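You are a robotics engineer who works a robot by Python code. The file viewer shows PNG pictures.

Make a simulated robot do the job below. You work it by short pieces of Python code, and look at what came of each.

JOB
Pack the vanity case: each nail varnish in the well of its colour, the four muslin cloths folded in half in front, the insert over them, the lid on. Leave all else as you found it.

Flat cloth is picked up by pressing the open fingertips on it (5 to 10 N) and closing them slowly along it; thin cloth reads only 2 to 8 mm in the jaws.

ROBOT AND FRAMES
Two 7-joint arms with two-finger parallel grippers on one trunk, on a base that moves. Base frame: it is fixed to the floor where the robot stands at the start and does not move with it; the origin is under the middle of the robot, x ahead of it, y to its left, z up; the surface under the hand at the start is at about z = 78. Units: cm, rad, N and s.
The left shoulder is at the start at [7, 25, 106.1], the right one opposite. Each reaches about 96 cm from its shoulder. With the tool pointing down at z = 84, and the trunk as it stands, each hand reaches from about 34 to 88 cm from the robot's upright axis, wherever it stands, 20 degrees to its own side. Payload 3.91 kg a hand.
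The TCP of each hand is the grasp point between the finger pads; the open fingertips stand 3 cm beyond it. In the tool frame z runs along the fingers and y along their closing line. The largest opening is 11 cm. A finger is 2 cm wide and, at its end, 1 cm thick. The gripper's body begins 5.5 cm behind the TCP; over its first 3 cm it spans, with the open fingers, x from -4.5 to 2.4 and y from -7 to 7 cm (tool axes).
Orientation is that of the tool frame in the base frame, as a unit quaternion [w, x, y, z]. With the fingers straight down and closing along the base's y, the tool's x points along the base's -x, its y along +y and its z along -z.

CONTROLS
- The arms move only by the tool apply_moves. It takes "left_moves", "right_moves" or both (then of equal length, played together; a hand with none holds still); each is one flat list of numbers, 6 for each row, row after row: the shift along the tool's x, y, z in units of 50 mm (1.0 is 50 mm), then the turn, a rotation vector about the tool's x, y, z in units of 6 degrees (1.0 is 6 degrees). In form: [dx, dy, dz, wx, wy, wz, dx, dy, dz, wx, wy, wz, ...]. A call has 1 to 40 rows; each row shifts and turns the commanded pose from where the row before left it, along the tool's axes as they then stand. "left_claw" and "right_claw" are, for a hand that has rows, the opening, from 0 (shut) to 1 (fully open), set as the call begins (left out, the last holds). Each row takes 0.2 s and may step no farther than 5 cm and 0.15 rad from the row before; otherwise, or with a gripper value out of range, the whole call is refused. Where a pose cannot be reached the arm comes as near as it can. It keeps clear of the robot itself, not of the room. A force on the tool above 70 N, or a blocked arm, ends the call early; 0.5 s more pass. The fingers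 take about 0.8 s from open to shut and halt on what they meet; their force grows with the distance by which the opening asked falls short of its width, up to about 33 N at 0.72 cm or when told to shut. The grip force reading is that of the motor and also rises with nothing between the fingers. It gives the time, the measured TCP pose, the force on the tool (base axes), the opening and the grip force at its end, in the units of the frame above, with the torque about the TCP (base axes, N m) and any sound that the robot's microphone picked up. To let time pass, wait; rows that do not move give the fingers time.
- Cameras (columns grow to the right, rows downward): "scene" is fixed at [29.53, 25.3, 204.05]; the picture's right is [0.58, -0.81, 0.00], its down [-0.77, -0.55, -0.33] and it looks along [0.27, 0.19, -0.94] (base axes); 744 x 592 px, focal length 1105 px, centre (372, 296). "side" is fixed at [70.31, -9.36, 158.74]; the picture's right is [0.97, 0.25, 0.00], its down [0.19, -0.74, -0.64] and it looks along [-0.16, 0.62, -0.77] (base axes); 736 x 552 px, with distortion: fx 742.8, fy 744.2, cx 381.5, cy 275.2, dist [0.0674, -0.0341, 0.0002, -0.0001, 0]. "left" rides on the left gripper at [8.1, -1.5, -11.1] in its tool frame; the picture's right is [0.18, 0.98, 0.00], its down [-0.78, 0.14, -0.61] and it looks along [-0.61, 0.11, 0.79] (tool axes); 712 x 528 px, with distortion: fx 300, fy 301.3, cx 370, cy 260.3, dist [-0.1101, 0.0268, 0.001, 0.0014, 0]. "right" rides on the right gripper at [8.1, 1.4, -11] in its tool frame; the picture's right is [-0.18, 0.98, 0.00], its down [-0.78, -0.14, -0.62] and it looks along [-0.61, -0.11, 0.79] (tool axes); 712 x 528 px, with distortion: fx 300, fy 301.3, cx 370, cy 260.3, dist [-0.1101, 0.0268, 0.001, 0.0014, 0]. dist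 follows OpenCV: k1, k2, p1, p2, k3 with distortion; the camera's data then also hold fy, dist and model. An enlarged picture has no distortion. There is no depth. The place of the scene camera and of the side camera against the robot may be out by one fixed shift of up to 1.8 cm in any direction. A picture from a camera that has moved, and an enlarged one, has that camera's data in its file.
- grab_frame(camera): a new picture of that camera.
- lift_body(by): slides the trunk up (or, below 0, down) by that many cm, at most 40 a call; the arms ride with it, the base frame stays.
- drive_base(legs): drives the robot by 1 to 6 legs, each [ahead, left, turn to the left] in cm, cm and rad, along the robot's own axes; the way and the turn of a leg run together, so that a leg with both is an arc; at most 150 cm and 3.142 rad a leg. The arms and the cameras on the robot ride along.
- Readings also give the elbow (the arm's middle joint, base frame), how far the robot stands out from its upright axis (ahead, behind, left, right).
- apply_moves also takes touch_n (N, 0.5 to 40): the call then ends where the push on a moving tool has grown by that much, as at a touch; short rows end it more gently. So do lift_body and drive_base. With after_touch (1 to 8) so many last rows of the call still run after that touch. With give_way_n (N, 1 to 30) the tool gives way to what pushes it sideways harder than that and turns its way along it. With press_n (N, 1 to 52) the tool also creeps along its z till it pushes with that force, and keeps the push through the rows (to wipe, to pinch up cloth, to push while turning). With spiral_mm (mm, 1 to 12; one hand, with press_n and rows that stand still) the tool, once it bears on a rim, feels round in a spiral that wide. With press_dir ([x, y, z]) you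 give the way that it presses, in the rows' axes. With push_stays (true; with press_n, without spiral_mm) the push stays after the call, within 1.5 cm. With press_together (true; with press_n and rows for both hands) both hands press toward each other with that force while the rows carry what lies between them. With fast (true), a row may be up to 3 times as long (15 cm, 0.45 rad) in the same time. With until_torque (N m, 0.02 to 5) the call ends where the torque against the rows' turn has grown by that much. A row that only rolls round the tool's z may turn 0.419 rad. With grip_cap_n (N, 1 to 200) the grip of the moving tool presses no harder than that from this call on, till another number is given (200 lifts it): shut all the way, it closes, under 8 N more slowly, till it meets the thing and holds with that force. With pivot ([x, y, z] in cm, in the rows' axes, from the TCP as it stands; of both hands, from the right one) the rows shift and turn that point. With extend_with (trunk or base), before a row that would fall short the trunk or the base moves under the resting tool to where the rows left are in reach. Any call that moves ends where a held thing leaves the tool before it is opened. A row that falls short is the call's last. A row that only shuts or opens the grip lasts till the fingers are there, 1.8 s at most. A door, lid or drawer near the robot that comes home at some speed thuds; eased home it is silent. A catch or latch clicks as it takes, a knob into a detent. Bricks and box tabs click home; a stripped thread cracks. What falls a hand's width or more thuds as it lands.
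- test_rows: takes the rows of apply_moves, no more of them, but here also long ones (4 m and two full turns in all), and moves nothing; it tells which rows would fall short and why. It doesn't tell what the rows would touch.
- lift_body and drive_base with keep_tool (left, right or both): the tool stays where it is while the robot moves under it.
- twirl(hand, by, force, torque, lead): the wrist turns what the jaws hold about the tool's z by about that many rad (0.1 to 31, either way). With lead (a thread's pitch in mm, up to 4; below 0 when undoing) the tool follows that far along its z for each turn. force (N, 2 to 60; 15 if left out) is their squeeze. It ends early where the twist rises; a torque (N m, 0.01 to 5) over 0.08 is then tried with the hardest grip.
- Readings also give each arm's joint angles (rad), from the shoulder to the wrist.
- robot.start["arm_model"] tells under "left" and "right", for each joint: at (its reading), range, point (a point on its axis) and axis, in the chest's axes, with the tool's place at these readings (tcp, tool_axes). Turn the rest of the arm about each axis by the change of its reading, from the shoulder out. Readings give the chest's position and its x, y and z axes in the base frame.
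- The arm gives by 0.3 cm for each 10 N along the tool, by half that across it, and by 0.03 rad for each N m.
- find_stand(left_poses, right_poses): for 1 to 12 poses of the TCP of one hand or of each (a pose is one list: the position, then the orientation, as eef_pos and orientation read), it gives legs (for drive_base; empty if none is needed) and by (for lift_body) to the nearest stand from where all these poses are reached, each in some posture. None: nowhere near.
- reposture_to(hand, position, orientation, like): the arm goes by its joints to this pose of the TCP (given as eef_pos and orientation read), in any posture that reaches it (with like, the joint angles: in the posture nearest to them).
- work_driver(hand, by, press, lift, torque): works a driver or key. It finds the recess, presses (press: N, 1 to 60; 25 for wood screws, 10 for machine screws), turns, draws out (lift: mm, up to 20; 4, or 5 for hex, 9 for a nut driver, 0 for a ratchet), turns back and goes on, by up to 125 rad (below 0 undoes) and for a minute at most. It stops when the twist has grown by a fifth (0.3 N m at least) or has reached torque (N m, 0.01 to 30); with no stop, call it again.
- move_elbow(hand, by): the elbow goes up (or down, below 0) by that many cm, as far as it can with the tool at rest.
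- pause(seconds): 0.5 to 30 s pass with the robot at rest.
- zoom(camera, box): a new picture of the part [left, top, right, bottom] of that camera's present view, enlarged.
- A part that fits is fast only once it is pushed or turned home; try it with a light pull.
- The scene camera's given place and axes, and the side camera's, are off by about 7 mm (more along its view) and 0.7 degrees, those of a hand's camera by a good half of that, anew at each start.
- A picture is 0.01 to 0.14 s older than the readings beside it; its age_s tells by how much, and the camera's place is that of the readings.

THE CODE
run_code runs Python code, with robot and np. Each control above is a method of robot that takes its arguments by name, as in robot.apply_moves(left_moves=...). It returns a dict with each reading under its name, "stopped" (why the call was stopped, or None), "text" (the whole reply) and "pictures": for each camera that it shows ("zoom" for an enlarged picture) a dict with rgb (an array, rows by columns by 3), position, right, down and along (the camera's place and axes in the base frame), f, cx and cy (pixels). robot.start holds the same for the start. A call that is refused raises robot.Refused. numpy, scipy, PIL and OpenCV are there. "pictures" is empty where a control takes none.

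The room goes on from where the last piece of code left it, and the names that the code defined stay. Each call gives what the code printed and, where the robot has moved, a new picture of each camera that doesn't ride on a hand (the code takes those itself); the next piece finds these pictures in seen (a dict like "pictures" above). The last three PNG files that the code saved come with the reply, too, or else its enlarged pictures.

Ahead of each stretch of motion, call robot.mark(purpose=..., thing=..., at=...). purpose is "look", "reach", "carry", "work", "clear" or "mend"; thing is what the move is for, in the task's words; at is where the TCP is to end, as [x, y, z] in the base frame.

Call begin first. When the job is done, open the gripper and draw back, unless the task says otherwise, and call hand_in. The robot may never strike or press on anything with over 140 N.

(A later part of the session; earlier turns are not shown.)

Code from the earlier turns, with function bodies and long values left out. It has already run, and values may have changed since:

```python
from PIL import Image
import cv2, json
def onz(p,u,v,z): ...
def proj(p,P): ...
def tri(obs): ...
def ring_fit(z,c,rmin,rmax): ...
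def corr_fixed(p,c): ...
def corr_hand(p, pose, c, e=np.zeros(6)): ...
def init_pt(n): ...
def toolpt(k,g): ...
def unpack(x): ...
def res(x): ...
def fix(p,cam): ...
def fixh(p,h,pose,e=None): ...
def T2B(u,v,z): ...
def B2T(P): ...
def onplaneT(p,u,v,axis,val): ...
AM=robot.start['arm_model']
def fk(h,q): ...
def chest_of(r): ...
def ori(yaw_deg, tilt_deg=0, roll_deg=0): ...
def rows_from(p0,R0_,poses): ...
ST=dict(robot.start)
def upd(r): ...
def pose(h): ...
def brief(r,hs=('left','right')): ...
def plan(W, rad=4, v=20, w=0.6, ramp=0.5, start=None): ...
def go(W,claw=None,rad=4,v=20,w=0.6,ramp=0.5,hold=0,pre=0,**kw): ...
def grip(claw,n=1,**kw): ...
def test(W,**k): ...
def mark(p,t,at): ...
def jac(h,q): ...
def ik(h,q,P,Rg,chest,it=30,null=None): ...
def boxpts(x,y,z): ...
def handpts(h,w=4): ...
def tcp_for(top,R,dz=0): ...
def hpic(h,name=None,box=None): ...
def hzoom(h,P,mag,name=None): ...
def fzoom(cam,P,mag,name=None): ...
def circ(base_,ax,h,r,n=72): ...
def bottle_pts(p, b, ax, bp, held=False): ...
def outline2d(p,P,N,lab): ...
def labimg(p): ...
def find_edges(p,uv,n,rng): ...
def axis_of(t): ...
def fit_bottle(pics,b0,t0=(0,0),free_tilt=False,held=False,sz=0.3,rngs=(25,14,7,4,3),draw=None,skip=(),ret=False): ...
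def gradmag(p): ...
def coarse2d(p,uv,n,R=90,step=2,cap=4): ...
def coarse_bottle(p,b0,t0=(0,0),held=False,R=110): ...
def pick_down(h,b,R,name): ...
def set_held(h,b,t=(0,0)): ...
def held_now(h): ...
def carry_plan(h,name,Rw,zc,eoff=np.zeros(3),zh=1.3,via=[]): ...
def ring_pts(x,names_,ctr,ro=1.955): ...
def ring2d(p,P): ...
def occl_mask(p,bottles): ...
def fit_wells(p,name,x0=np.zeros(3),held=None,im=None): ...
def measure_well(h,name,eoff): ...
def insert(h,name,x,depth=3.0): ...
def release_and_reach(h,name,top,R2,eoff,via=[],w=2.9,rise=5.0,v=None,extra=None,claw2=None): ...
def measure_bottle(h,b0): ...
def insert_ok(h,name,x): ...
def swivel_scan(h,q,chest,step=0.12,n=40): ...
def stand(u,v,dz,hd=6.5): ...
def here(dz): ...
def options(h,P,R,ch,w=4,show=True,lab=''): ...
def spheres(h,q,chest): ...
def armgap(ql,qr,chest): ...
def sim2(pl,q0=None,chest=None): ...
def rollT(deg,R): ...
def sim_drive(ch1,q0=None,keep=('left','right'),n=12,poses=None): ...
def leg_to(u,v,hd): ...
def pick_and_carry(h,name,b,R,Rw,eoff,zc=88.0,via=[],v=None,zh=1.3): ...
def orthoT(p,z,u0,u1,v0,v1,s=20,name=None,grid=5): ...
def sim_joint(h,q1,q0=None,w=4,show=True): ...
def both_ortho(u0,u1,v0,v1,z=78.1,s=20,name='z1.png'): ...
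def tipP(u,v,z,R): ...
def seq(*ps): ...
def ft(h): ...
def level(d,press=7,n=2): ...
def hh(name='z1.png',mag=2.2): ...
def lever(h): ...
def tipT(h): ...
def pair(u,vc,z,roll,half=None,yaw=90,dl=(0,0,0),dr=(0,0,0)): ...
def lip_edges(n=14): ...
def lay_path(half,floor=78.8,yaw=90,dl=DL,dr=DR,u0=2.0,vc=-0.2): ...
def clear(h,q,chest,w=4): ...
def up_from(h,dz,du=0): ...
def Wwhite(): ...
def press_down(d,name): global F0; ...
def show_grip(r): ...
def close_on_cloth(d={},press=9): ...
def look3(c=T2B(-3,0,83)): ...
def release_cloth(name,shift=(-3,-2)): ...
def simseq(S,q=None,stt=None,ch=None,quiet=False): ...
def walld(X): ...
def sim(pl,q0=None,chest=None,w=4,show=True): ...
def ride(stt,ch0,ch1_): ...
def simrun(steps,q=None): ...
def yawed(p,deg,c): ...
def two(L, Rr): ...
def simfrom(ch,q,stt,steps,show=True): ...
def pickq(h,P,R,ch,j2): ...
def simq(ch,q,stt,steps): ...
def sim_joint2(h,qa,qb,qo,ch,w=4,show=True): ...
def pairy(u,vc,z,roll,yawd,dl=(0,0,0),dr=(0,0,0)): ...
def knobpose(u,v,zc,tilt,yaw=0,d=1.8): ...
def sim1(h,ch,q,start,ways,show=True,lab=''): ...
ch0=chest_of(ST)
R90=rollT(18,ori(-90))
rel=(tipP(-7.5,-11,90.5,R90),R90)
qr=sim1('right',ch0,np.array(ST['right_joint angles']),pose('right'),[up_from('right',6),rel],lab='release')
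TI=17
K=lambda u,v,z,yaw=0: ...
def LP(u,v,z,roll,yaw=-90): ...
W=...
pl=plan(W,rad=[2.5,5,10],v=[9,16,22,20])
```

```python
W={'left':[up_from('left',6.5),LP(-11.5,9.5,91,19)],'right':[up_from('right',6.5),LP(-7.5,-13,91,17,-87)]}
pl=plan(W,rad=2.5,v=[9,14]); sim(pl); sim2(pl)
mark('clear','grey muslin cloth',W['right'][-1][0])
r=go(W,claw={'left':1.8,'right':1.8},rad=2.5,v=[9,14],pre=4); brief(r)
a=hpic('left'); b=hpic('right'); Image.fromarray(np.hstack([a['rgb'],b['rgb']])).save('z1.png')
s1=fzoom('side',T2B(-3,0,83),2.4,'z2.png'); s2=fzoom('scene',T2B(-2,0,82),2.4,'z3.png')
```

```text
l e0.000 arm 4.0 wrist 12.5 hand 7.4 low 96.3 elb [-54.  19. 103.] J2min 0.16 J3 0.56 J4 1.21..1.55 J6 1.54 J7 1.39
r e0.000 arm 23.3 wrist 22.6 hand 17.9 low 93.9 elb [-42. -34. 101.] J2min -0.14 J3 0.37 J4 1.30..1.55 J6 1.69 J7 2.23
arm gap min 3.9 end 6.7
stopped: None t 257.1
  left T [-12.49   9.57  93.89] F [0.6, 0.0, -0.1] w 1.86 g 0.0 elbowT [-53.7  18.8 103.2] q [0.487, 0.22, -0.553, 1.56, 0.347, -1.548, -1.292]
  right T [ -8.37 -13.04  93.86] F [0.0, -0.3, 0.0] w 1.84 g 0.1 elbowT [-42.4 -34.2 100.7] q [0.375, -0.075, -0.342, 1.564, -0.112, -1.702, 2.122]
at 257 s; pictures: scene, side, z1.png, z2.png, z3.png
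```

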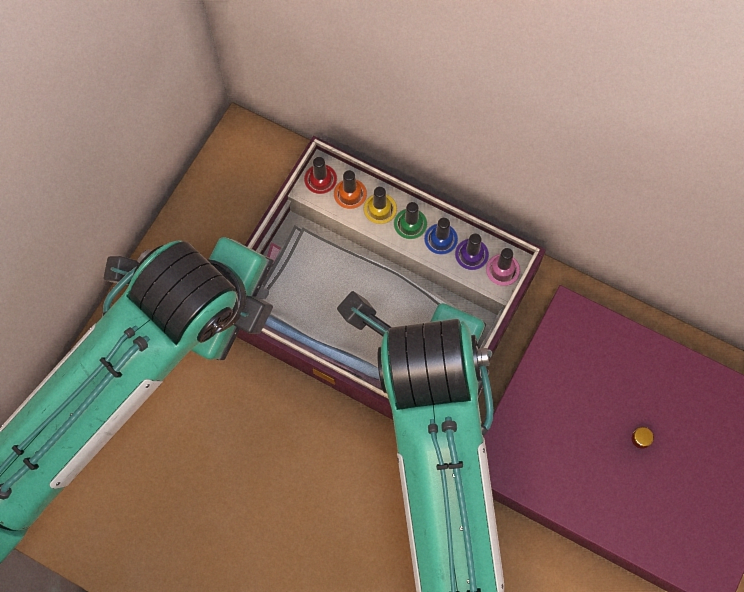

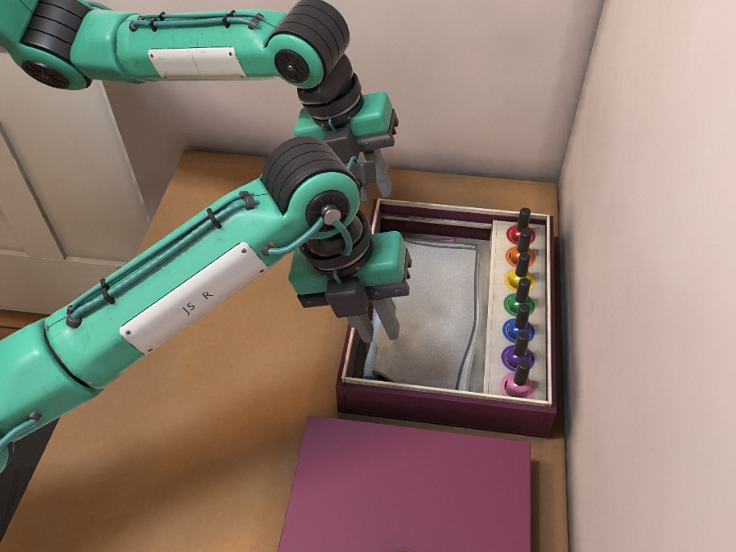

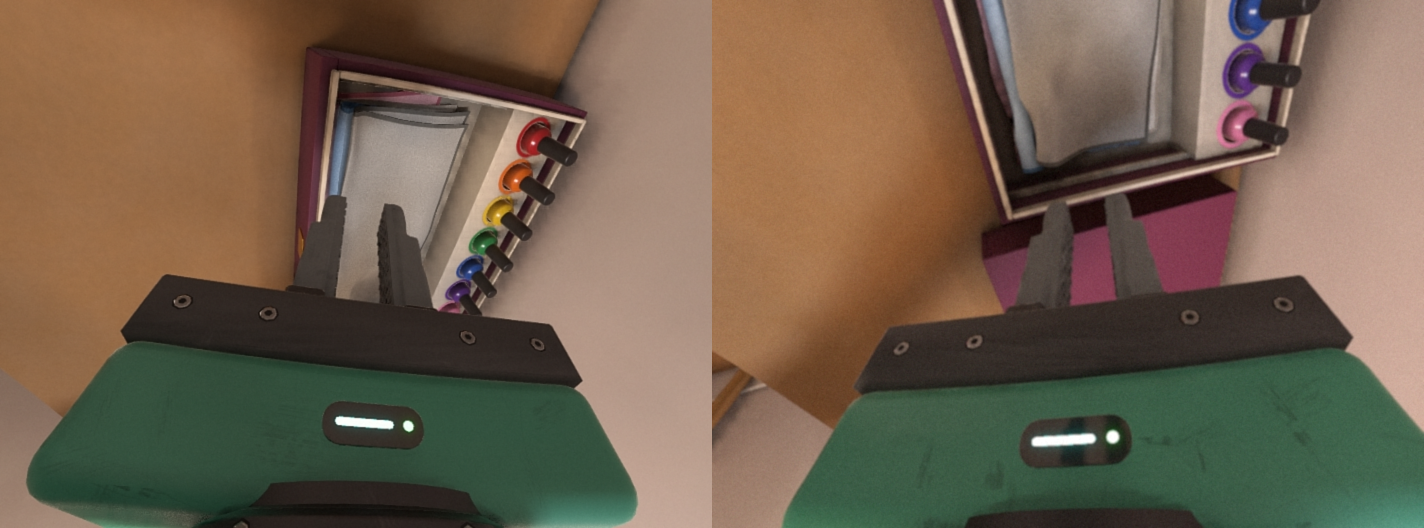

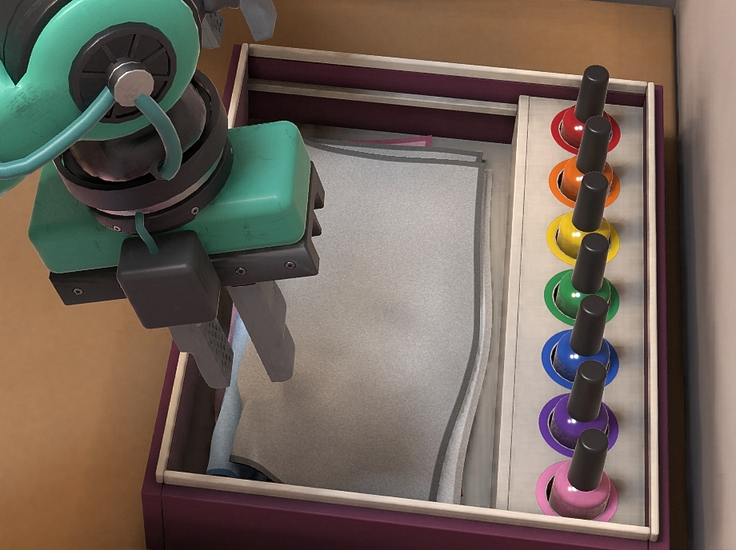

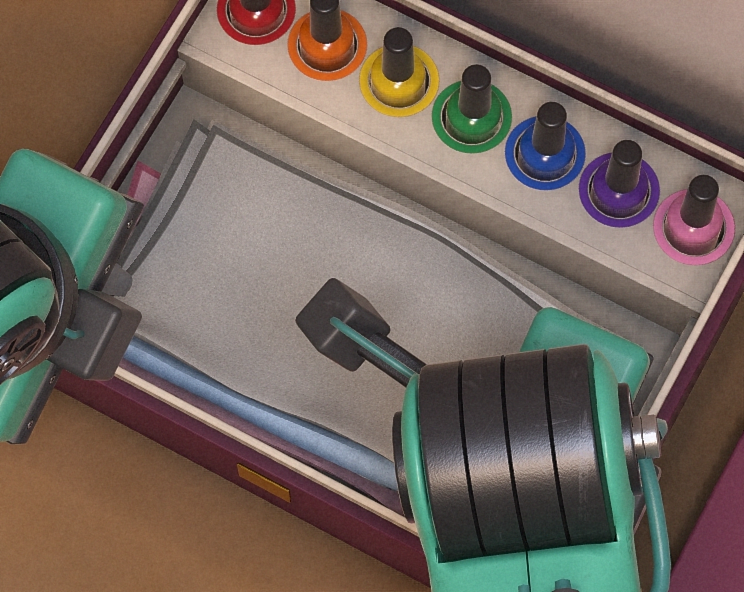

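```python
zb=hzoom('right',T2B(1,-11,80),5,'z1.png'); s3=fzoom('side',T2B(1,-10,80),6,'z2.png'); zc=hzoom('right',T2B(-8,-11,80),5,'z3.png')
```

```text
at 257 s; pictures: z1.png, z2.png, z3.png
```

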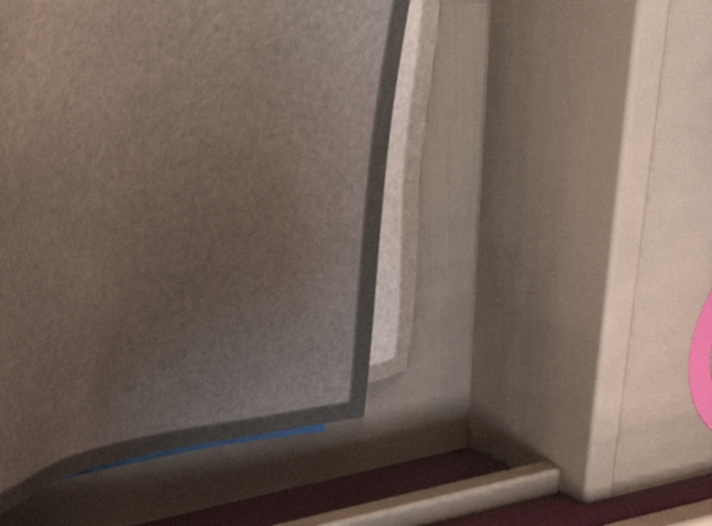

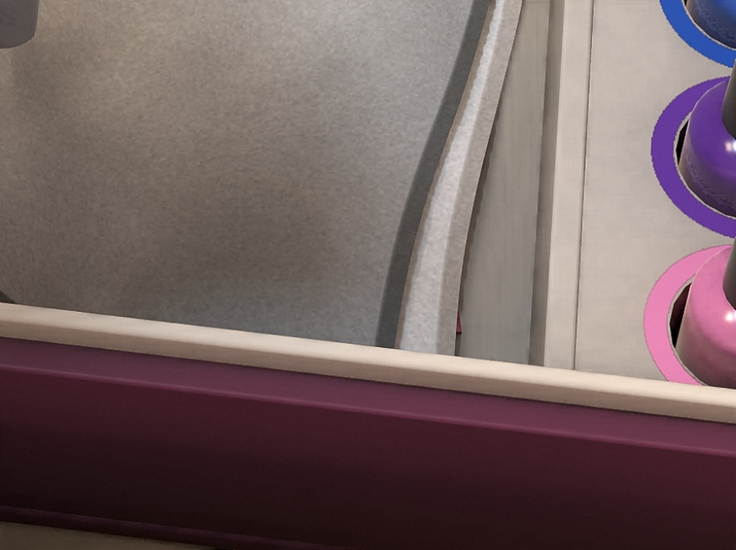

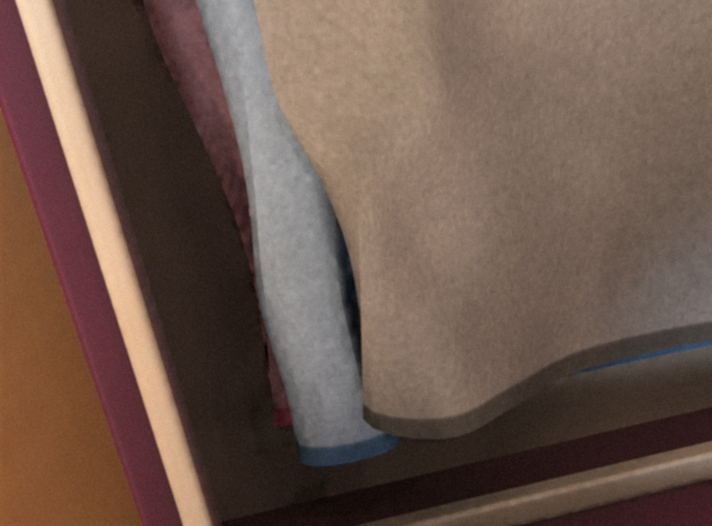

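```python
for z in (79.5,80,81,82):
    print(z,'top corner',B2T(onz(zb,364,416,z)).round(1),'crease end',B2T(onz(zc,365,420,z)).round(1),'white corner',B2T(onz(zb,405,375,z)).round(1),'blue corner',B2T(onz(zb,325,431,z)).round(1))
X,e=tri([(zc,365,420),(s1,229,460)]); print(B2T(X),e)
X,e=tri([(zc,300,462),(s1,207,472)]); print('blue roll',B2T(X),e)
s4=fzoom('side',T2B(-7,-11,81),6,'z2.png')
im=[orthoT(p,80,-13,6,-16,16,22) for p in (hpic('right'),fzoom('side',T2B(-3,0,81),2.6))]
Image.fromarray(np.hstack(im)).save('z1.png')
za=hzoom('left',T2B(-3,9,80),3,'z3.png')
```

```text
79.5 top corner [  1.6 -13.7  79.5] crease end [ -8.5 -13.5  79.5] white corner [  2.5 -13.1  79.5] blue corner [  0.8 -13.8  79.5]
80 top corner [  1.4 -13.5  80. ] crease end [ -8.5 -13.3  80. ] white corner [  2.2 -13.   80. ] blue corner [  0.5 -13.7  80. ]
81 top corner [  0.9 -13.2  81. ] crease end [ -8.6 -13.   81. ] white corner [  1.7 -12.6  81. ] blue corner [  0.1 -13.3  81. ]
82 top corner [  0.4 -12.9  82. ] crease end [ -8.7 -12.7  82. ] white corner [  1.2 -12.3  82. ] blue corner [ -0.4 -13.   82. ]
[ -8.773 -12.395  82.84 ] [0.03, 0.03]
blue roll [ -9.849 -12.952  82.385] [0.09, 0.09]
at 257 s; pictures: z2.png, z1.png, z3.png
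```

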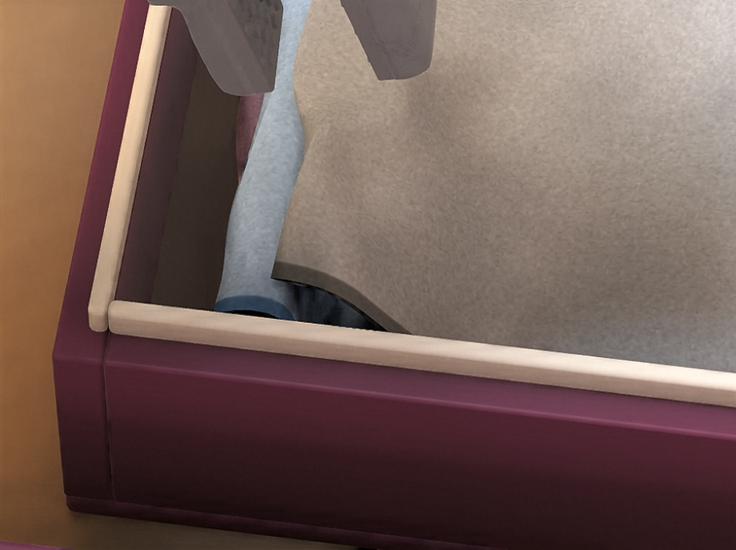

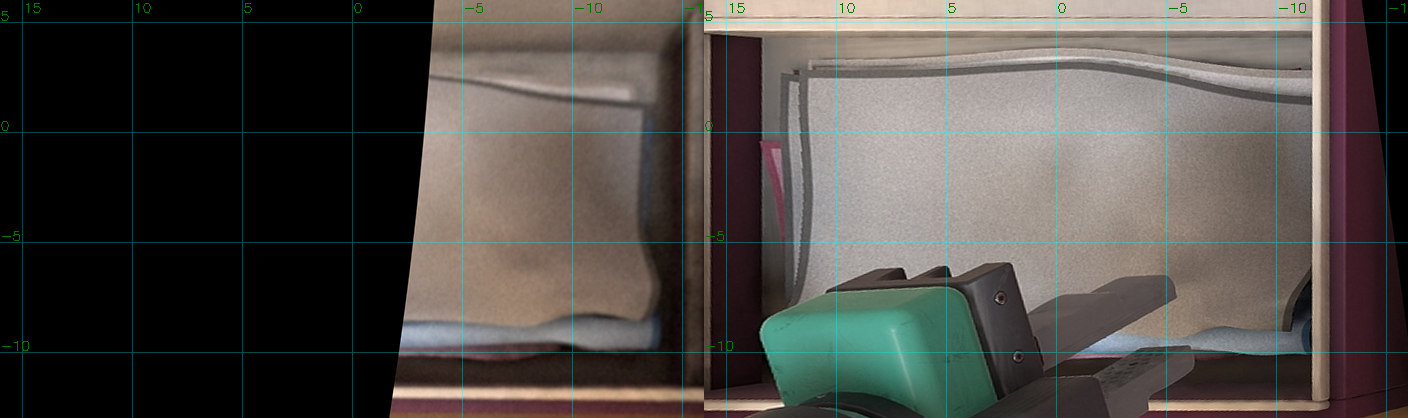

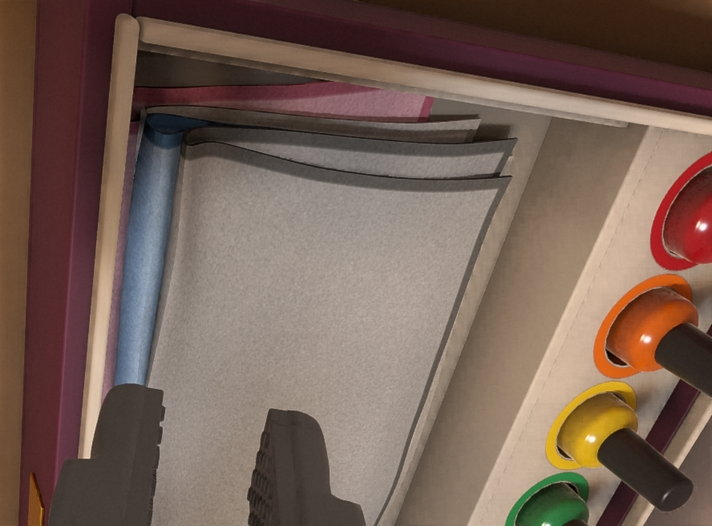

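```python
W={'left':[LP(-18,7.5,93,22,-88),LP(-24.5,7.5,94,25,-86)],
   'right':[knobpose(-5,-38,93,TI,-40),K(4.4,-66.7,85.5)]}
pl=plan(W,rad=12,v=21); sim(pl); sim2(pl); test(W,rad=12,v=21)
print('lowest hand pt',[round(float((P+handpts('right',4.5)@R.T)[:,2].min()),1) for P,R in pl['right']])
```

```text
l e0.000 arm 3.5 wrist 14.1 hand 9.0 low 93.3 elb [-66.  20. 100.] J2min 0.22 J3 0.55 J4 1.56..2.05 J6 1.60 J7 1.29
r e0.000 arm 11.5 wrist 11.6 hand 7.6 low 93.7 elb [-38. -67. 112.] J2min -0.06 J3 0.34 J4 1.07..1.69 J6 1.80 J7 2.10
arm gap min 7.4 end 36.4
17 rows: every row is in reach
lowest hand pt [90.1, 90.1, 90.3, 90.5, 90.7, 90.8, 90.8, 90.7, 90.3, 89.6, 88.8, 87.8, 86.8, 85.8, 84.9, 84.3, 84.1]
at 257 s; pictures: scene, side
```

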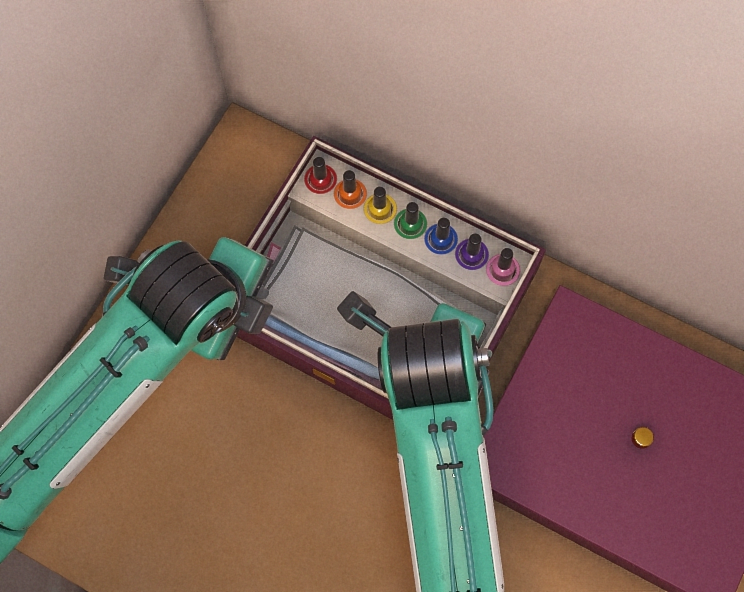

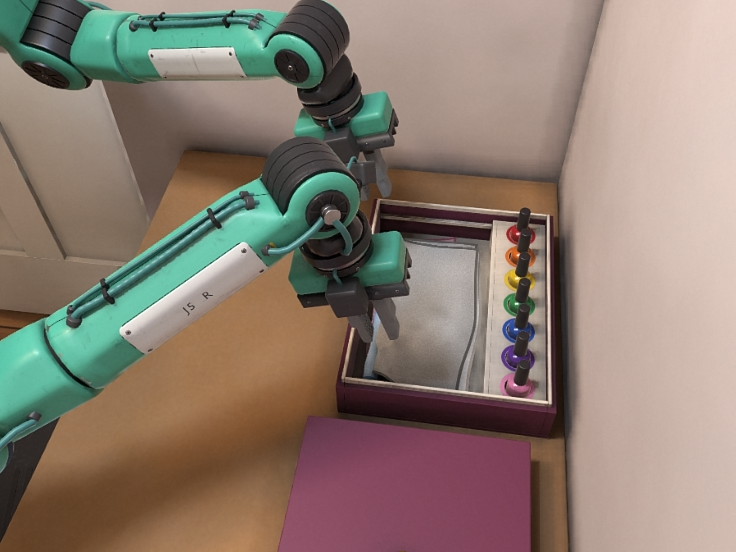

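```python
mark('reach','insert',W['right'][-1][0])
r=go(W,claw={'right':4.2},rad=12,v=21); brief(r)
iA=hpic('right','z1.png'); kA=hzoom('right',T2B(4.4,-66.7,80),5,'z2.png')
s2=fzoom('scene',T2B(-3,0,81),2.6,'z3.png')
```

```text
stopped: None t 261.7
  left T [-25.78   7.52  96.6 ] F [0.6, -0.2, 0.1] w 1.86 g 0.1 elbowT [-66.   20.6 100.1] q [0.18, 0.349, -0.522, 2.054, 0.265, -1.593, -1.127]
  right T [  3.97 -66.62  87.16] F [-0.2, 0.4, -0.2] w 4.24 g 0.1 elbowT [-38.5 -66.9 111.7] q [0.349, 0.815, -0.204, 1.079, 0.822, -1.138, 0.054]
at 262 s; pictures: scene, side, z1.png, z2.png, z3.png
```

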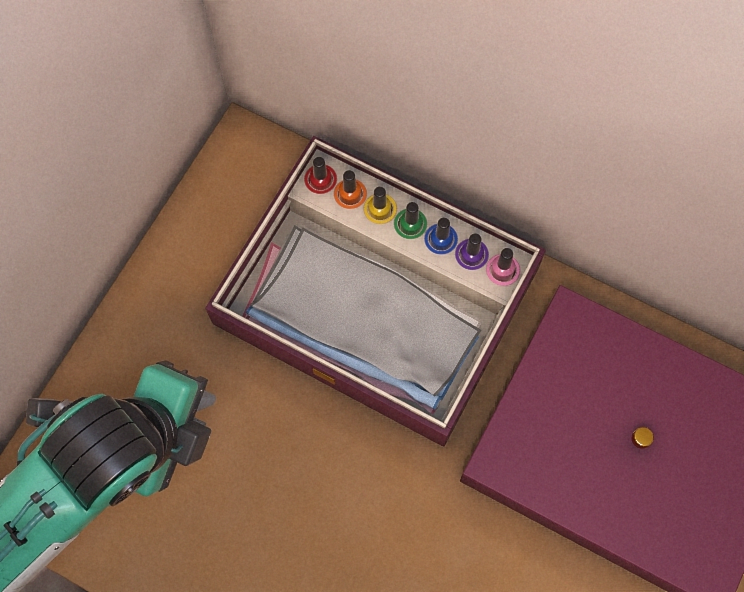

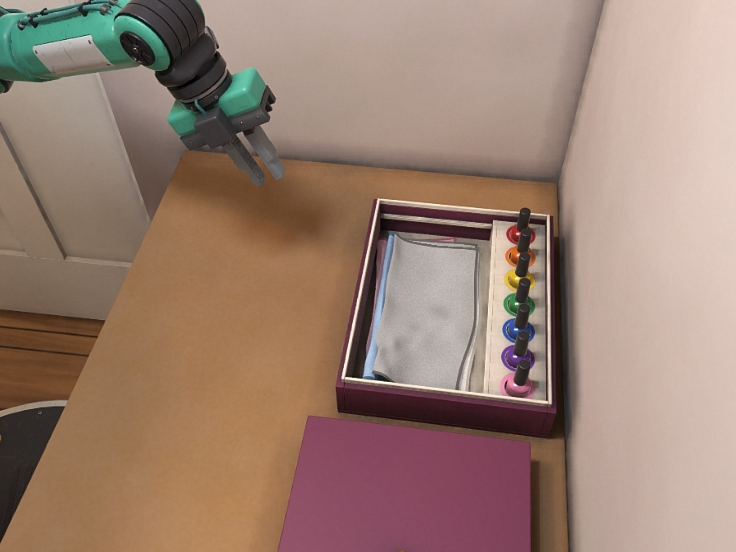

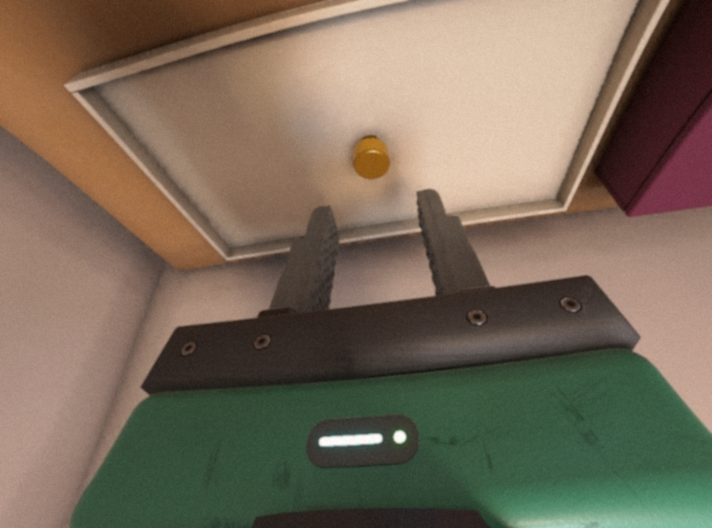

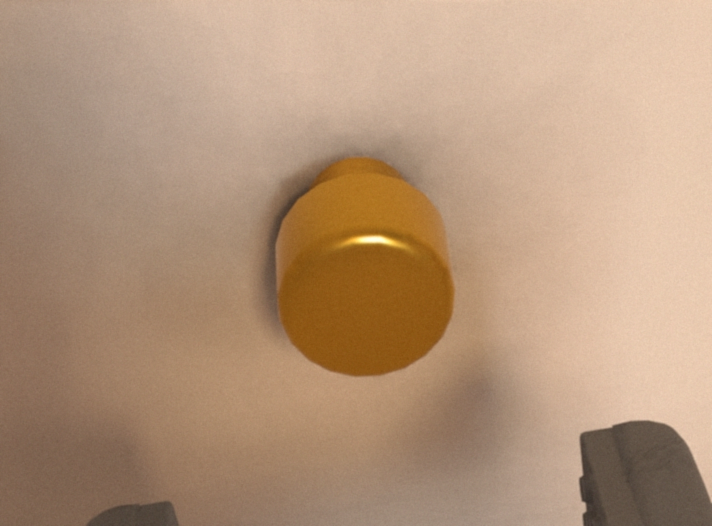

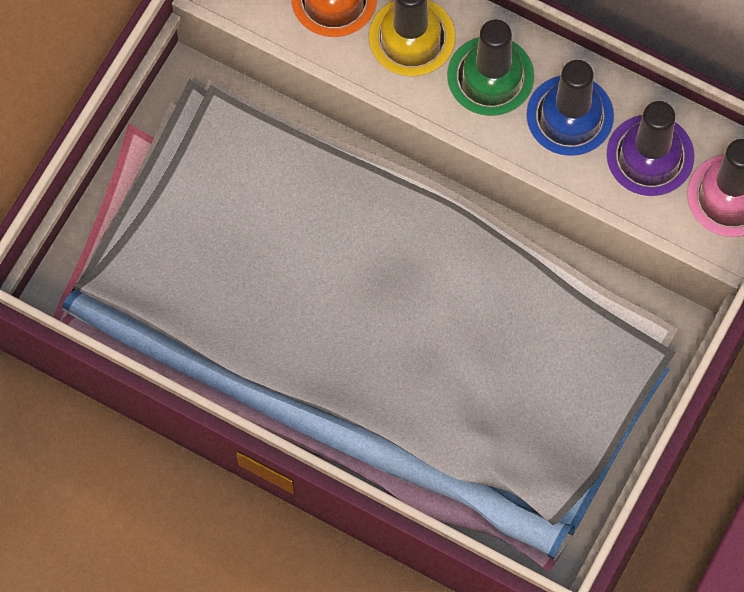

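```python
def avgzoom(cam,P,mag,n=6):
    ps=[fzoom(cam,P,mag) for _ in range(n)]; p=dict(ps[0]); p['rgb']=np.mean([q['rgb'].astype(float) for q in ps],0).astype(np.uint8); return p
def enh(rgb,lo,hi): return np.clip((rgb.astype(float)-lo)/(hi-lo)*255,0,255).astype(np.uint8)
sA=avgzoom('side',T2B(-3.5,-6,80),5); sB=avgzoom('scene',T2B(-3.5,-6,80),5)
print(np.percentile(sA['rgb'][200:400,250:500],[2,98]),np.percentile(sB['rgb'][200:400,250:500],[2,98]))
Image.fromarray(enh(sA['rgb'],100,200)).save('z1.png'); Image.fromarray(enh(sB['rgb'],90,190)).save('z2.png')
a=hpic('left','z3.png')
```

```text
[147. 193.] [134. 173.]
at 262 s; pictures: z1.png, z2.png, z3.png
```

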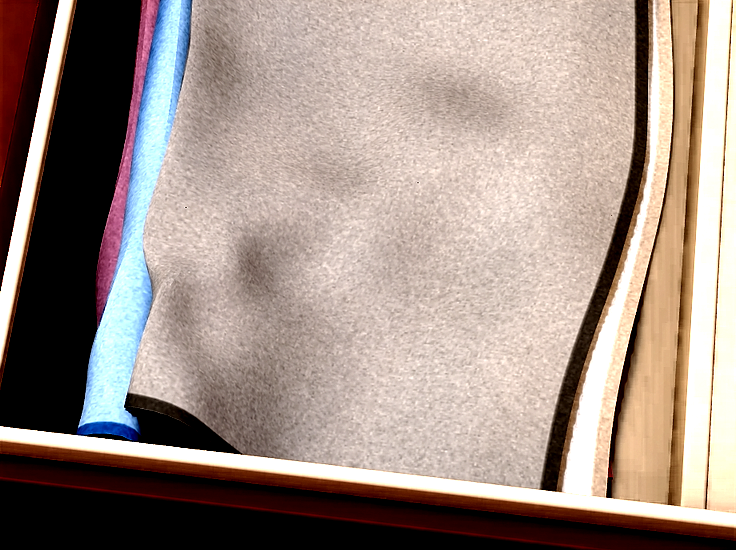

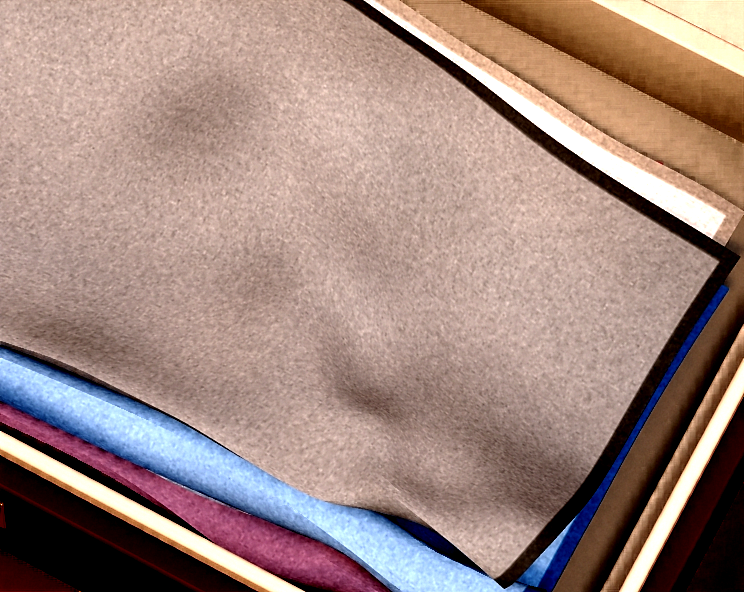

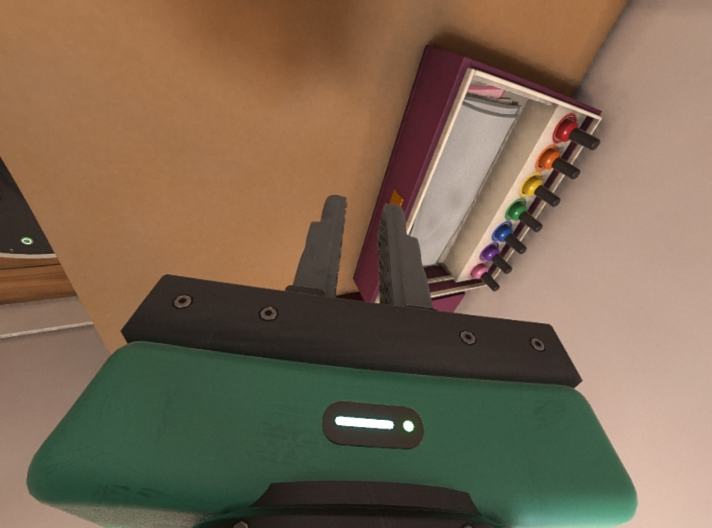

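```python
def hp(im,s1=1.0,s2=5):
    g=im.astype(np.float32).mean(2); return cv2.GaussianBlur(g,(0,0),s1)-cv2.GaussianBlur(g,(0,0),s2)
def sweep(pa,pb,u0,u1,v0,v1,zs,s=30,du=0,dv=0,win=14):
    sc=[]
    for z in zs:
        A=hp(orthoT(pa,z,u0,u1,v0,v1,s,grid=0)); B=hp(orthoT(pb,z,u0+du,u1+du,v0+dv,v1+dv,s,grid=0))
        n=min(A.shape[0],B.shape[0]); m=min(A.shape[1],B.shape[1]); A=np.clip(A[:n,:m],-8,8); B=np.clip(B[:n,:m],-8,8)
        f=lambda x:cv2.GaussianBlur(x,(0,0),win); sc.append(f(A*B)/np.sqrt(f(A*A)*f(B*B)+1e-6))
    return np.array(sc)
zs=np.arange(79,83.01,0.05)
sA=avgzoom('side',T2B(-3.5,-6,80),5,8); sB=avgzoom('scene',T2B(-3.5,-6,80),5,8)
best=[]
for du in np.arange(-0.3,0.31,0.06):
    sc=sweep(sA,sB,-3,1,-10,-2,zs[:50],du=du); best.append((round(float(np.median(sc.max(0))),3),round(du,2)))
print(best)
```

```text
[(0.114, np.float64(-0.3)), (0.102, np.float64(-0.24)), (0.095, np.float64(-0.18)), (0.101, np.float64(-0.12)), (0.391, np.float64(-0.06)), (0.85, np.float64(0.0)), (0.629, np.float64(0.06)), (0.164, np.float64(0.12)), (0.103, np.float64(0.18)), (0.108, np.float64(0.24)), (0.113, np.float64(0.3))]
at 262 s; pictures: 608_zoom.png, 609_zoom.png, 610_zoom.png
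```

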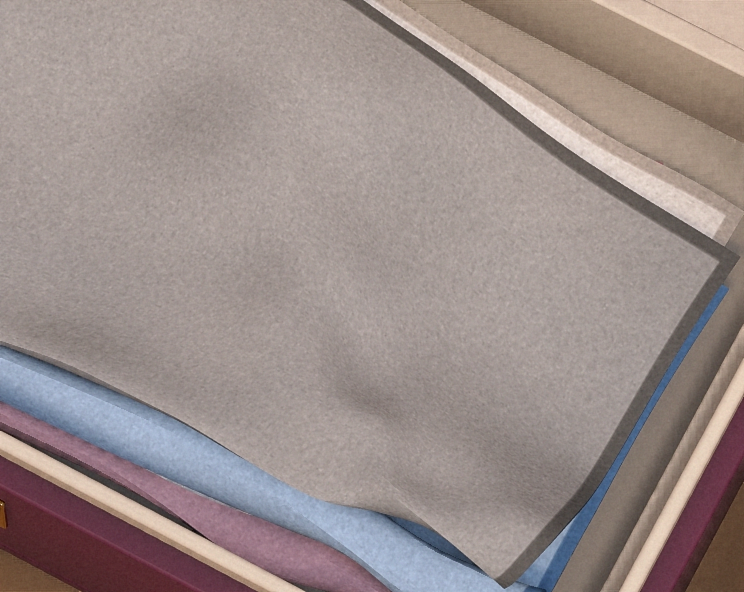

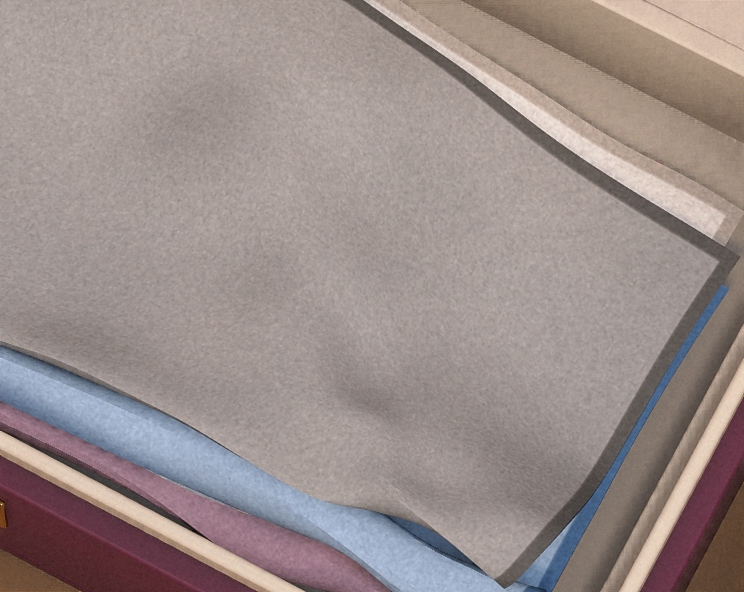

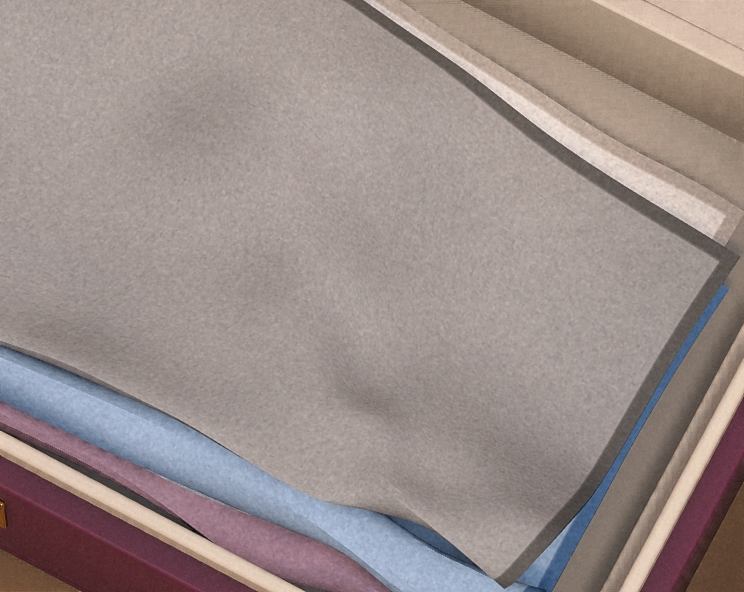

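```python
def hmap(vc,zs=np.arange(79,83.51,0.04)):
    pa=avgzoom('side',T2B(-3.5,vc,80),4.5,4); pb=avgzoom('scene',T2B(-3.5,vc,80),4.5,4)
    sc=sweep(pa,pb,-12,5,vc-8,vc+8,zs,s=30,du=0.015,win=8); Z=zs[sc.argmax(0)]; Z[sc.max(0)<0.4]=np.nan; return Z
Zs=[hmap(7),hmap(-7)]; Z=np.hstack([Zs[0][:,:450],Zs[1][:,30:]])
im=cv2.applyColorMap(np.uint8(np.clip((np.nan_to_num(Z,nan=79)-79)/4*255,0,255)),cv2.COLORMAP_TURBO)[...,::-1].copy(); im[np.isnan(Z)]=0
for u in range(-10,5,2):
    row=[]
    for v in range(12,-14,-2):
        z=Z[int((5-u)*30),int((15-v)*30)]
        if not np.isnan(z): cv2.putText(im,'%.1f'%z,(int((15-v)*30)-16,int((5-u)*30)+4),0,0.42,(255,255,255),1)
Image.fromarray(im).save('z1.png')
```

```text
at 262 s; pictures: z1.png
```

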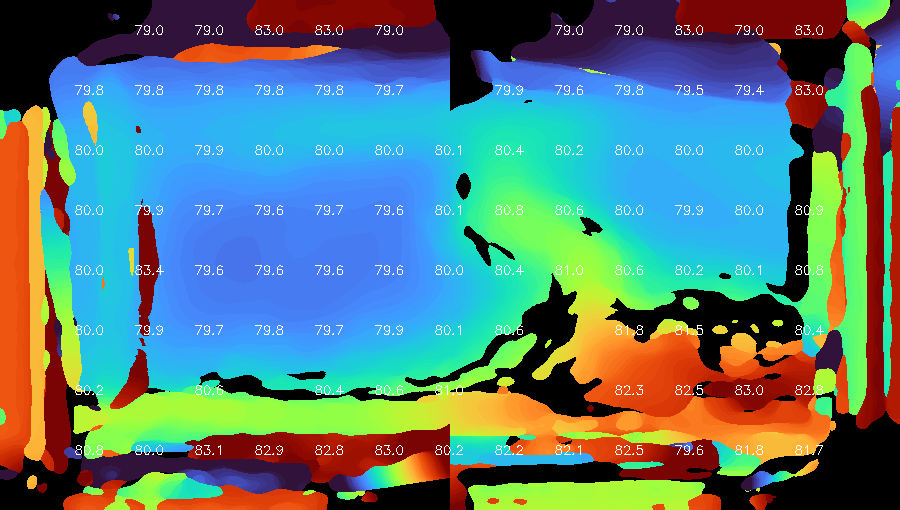

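```python
import os,glob
print(os.getcwd(),[f for f in glob.glob('**/486_zoom.png',recursive=True)],os.path.exists('s2.png'))
pa=dict(fzoom('side',T2B(-3.5,0,80),3)); pb=dict(fzoom('scene',T2B(-3.5,0,80),3)); na,nb=dict(pa),dict(pb)
f486=(glob.glob('**/486_zoom.png',recursive=True)+glob.glob('/tmp/**/486_zoom.png',recursive=True))
print(f486)
pa['rgb']=np.array(Image.open(f486[0]).convert('RGB')); pb['rgb']=np.array(Image.open('s2.png').convert('RGB'))
def hm(pa,pb,zs=np.arange(79,83.01,0.03)):
    sc=sweep(pa,pb,-12,5,-15,15,zs,s=24,du=0.015,win=9); Z=zs[sc.argmax(0)]; Z[sc.max(0)<0.3]=np.nan; return Z
Zb=hm(pa,pb); Zg=hm(na,nb)
def showZ(Z,lo,hi,s=24,fmt='%.2f',off=0):
    im=cv2.applyColorMap(np.uint8(np.clip((np.nan_to_num(Z,nan=lo)-lo)/(hi-lo)*255,0,255)),cv2.COLORMAP_TURBO)[...,::-1].copy(); im[np.isnan(Z)]=0
    for u in range(-10,5,2):
        for v in range(12,-14,-2):
            z=Z[int((5-u)*s),int((15-v)*s)]
            if not np.isnan(z): cv2.putText(im,fmt%(z-off),(int((15-v)*s)-16,int((5-u)*s)+4),0,0.38,(255,255,255),1)
    return im
Image.fromarray(np.vstack([np.hstack([showZ(Zb,79,81,off=78.8),showZ(Zg,79,81,off=78.8)]),np.hstack([showZ(Zg-Zb,-0.2,1.2),orthoT(nb,80,-12,5,-15,15,24)])])).save('z1.png')
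```

```text
/workdir/runs/start0 ['pics/486_zoom.png'] True
['pics/486_zoom.png']
at 262 s; pictures: z1.png
```

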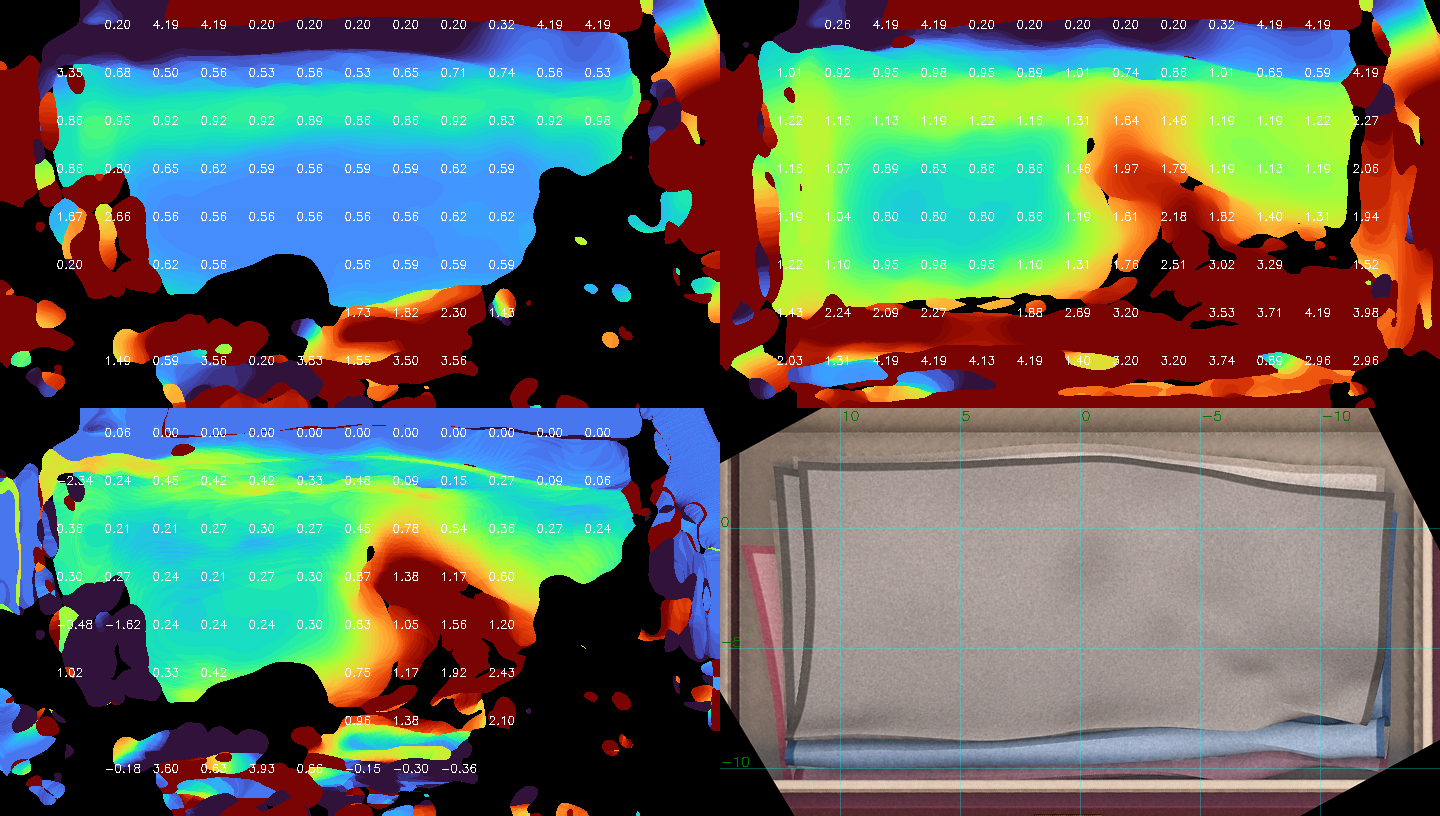

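```python
zs=np.arange(79,81.5,0.015)
def hm2(pa,pb,u0,u1,v0,v1,s=30,win=7):
    sc=sweep(pa,pb,u0,u1,v0,v1,zs,s=s,du=0.015,win=win); Z=zs[sc.argmax(0)]; Z[sc.max(0)<0.3]=np.nan; return Z
sA=avgzoom('side',T2B(-1,-8,80),6,4); sB=avgzoom('scene',T2B(-1,-8,80),6,4)
Zb2=hm2(pa,pb,-5,4,-13,13); Zg2=hm2(na,nb,-5,4,-13,13); Zg3=hm2(sA,sB,-5,4,-13,13)
us=np.arange(2.5,-4.1,-0.5); print('u   ',' '.join('%5.1f'%u for u in us))
for v in (8,5,2,0,-2,-4,-6,-7,-8,-9,-10,-11):
    g=lambda Z:np.array([np.nanmedian(Z[int((4-u)*30)-2:int((4-u)*30)+3,int((13-v)*30)-5:int((13-v)*30)+6]) for u in us])-78.8
    G_=g(Zg3) if v<-2 else g(Zg2)
    print('v%3d'%v,' '.join('%5.2f'%x for x in G_),'  | diff',' '.join('%5.2f'%x for x in G_-g(Zb2)))
Image.fromarray(np.zeros((8,8,3),np.uint8)).save('z1.png')
```

```text
u      2.5   2.0   1.5   1.0   0.5   0.0  -0.5  -1.0  -1.5  -2.0  -2.5  -3.0  -3.5  -4.0
v  8  0.91  0.98  1.09  1.13  1.16  1.12  1.06  0.98  0.92  0.88  0.83  0.80  0.79  0.80   | diff  0.68  0.39  0.38  0.30  0.26  0.18  0.17  0.17  0.20  0.24  0.23  0.23  0.23  0.24
v  5  0.85  1.03  1.16  1.24  1.25  1.19  1.10  1.00  0.91  0.86  0.83  0.83  0.82  0.82   | diff  0.45  0.45  0.42  0.33  0.29  0.24  0.23  0.23  0.24  0.26  0.26  0.27  0.27  0.27
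v  2  0.68  0.94  1.19  1.27  1.27  1.15  1.00  0.92  0.88  0.86  0.83  0.83  0.83  0.85   | diff  0.26  0.33  0.38  0.35  0.33  0.26  0.23  0.24  0.29  0.30  0.27  0.27  0.27  0.29
v  0  0.74  1.07  1.25  1.34  1.36  1.30  1.27  1.22  1.24  1.42  1.36  1.33  1.27  1.18   | diff  0.24  0.38  0.39  0.42  0.44  0.44  0.50  0.56  0.62  0.84  0.80  0.77  0.72  0.63
v -2  0.80  1.12  1.31  1.48  1.58  1.64  1.72  1.79  1.91  1.99  2.00  1.94  1.73  1.61   | diff  0.32  0.45  0.47  0.54  0.65  0.77  0.93  1.08  1.29  1.41  1.44  1.37  1.16  1.04
v -4  0.79  0.85  1.25  1.39  1.43  1.42  1.39  1.40  1.51  1.76  1.91  2.08  2.12  2.15   | diff  0.47  0.18  0.41  0.42  0.45  0.50  0.57  0.68  0.86  1.16  1.32  1.49  1.52  1.53
v -6  0.56  0.97  1.10  1.18  1.18  1.16  1.15  1.13  1.15  1.19  1.31  1.46  1.67  1.78   | diff  0.06  0.36  0.26  0.24  0.29  0.33  0.39  0.45  0.53  0.60  0.74  0.89  1.08  1.16
v -7  0.56  0.95  1.03  1.13  1.16  1.15  1.13  1.12  1.12  1.13  1.18  1.25  1.39  1.52   | diff  0.02  0.35  0.24  0.20  0.26  0.30  0.36  0.41  0.48  0.53  0.59  0.66  0.80  0.90
code131:8: RuntimeWarning: All-NaN slice encountered
  g=lambda Z:np.array([np.nanmedian(Z[int((4-u)*30)-2:int((4-u)*30)+3,int((13-v)*30)-5:int((13-v)*30)+6]) for u in us])-78.8
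v -8  0.49  0.61  1.01  1.12  1.16  1.18  1.16  1.15  1.13  1.12  1.15  1.21  1.30  1.39   | diff -0.03  0.05  0.35  0.18  0.18  0.27  0.32  0.38  0.42  0.47   nan -1.04   nan   nan
v -9  0.43  0.59  1.04  1.13  1.18  1.21  1.21  1.19  1.16  1.13  1.15  1.18  1.27  1.42   | diff -0.03  0.08  0.38  0.21  0.14  0.29  0.38  0.42  0.45  0.45   nan -1.22   nan   nan
v-10  0.43  0.59  1.06  1.12  1.19  1.22  1.22  1.22  1.19  1.16  1.15  1.16  1.24  1.34   | diff -0.06  0.05  0.24  0.20  0.17  0.29  0.35  0.39  0.39  0.36   nan   nan   nan   nan
v-11  0.49  0.62  1.03  1.12  1.19  1.22  1.24  1.24  1.22  1.19  1.16  1.16  1.21  1.28   | diff -0.06  0.03  0.21  0.20  0.20  0.24  0.29  0.30  0.29  0.26   nan   nan   nan  0.65
at 262 s; pictures: z1.png
```

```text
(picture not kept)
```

```python
sA=avgzoom('side',T2B(-8,-10.5,82),6,3); sB=avgzoom('scene',T2B(-8,-10.5,82),6,3)
from PIL import ImageDraw
def crop2(p,P,half=150,k=2.4):
    uv=proj(p,P); x0,y0=int(uv[0]-half),int(uv[1]-half); im=Image.fromarray(p['rgb']).crop((x0,y0,x0+2*half,y0+2*half)).resize((int(2*half*k),int(2*half*k)),Image.BICUBIC); return np.array(im),(x0,y0,k)
ca,oa=crop2(sA,T2B(-8,-10.5,82)); cb,ob=crop2(sB,T2B(-8,-10.5,82)); print(oa,ob)
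Image.fromarray(np.hstack([ca,cb])).save('z1.png')
zs=np.arange(79.5,83.6,0.03); sc=sweep(sA,sB,-12,-3,-14,-4,zs,s=50,du=0.015,win=7); Zr=zs[sc.argmax(0)]; Zr[sc.max(0)<0.42]=np.nan
us=np.arange(-4,-11,-0.5); print('u    ',' '.join('%5.1f'%u for u in us))
for v in (-6,-7,-8,-9,-10,-11,-11.5,-12): print('v%5.1f'%v,' '.join('%5.1f'%np.nanmedian(Zr[int((-3-u)*50)-3:int((-3-u)*50)+4,int((-4-v)*50)-6:int((-4-v)*50)+7]) for u in us))
```

```text
(218, 125, 2.4) (221, 145, 2.4)
u      -4.0  -4.5  -5.0  -5.5  -6.0  -6.5  -7.0  -7.5  -8.0  -8.5  -9.0  -9.5 -10.0 -10.5
v -6.0  80.6  80.7  80.9  81.4  81.7  82.0  82.2  82.2  82.3  82.4  82.2  81.2  82.4  80.1
v -7.0  80.3  80.5  80.7  81.0  81.4  82.1  82.3  82.4  82.4  82.4  82.1  81.2  82.7  83.3
code132:11: RuntimeWarning: All-NaN slice encountered
  for v in (-6,-7,-8,-9,-10,-11,-11.5,-12): print('v%5.1f'%v,' '.join('%5.1f'%np.nanmedian(Zr[int((-3-u)*50)-3:int((-3-u)*50)+4,int((-4-v)*50)-6:int((-4-v)*50)+7]) for u in us))
v -8.0  80.3  80.4  80.8   nan  81.5  82.1  82.4  82.5  82.5  82.6  82.1  82.1  83.0  80.7
v -9.0  80.2  80.5  80.8  81.1  81.5  82.9  82.2  82.6  83.0  82.3  82.1  82.0  82.9  80.7
v-10.0  80.2  80.4  80.8  81.1  81.5  81.8  82.1  82.3  82.9  83.0  82.0  81.9  80.6  80.6
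v-11.0  80.1  80.2  80.5  80.9  81.3  82.0  82.4  82.7  82.9  82.6  82.1  82.0  80.3  80.6
v-11.5  80.1  80.2  80.5  80.9  81.4   nan  82.4  82.7  82.9  82.4  82.4  82.1  81.6  80.7
v-12.0   nan   nan  80.8  80.8  81.4  80.1  79.9  82.7  82.8  82.7  82.3  82.1  81.6  81.4
at 262 s; pictures: z1.png
```

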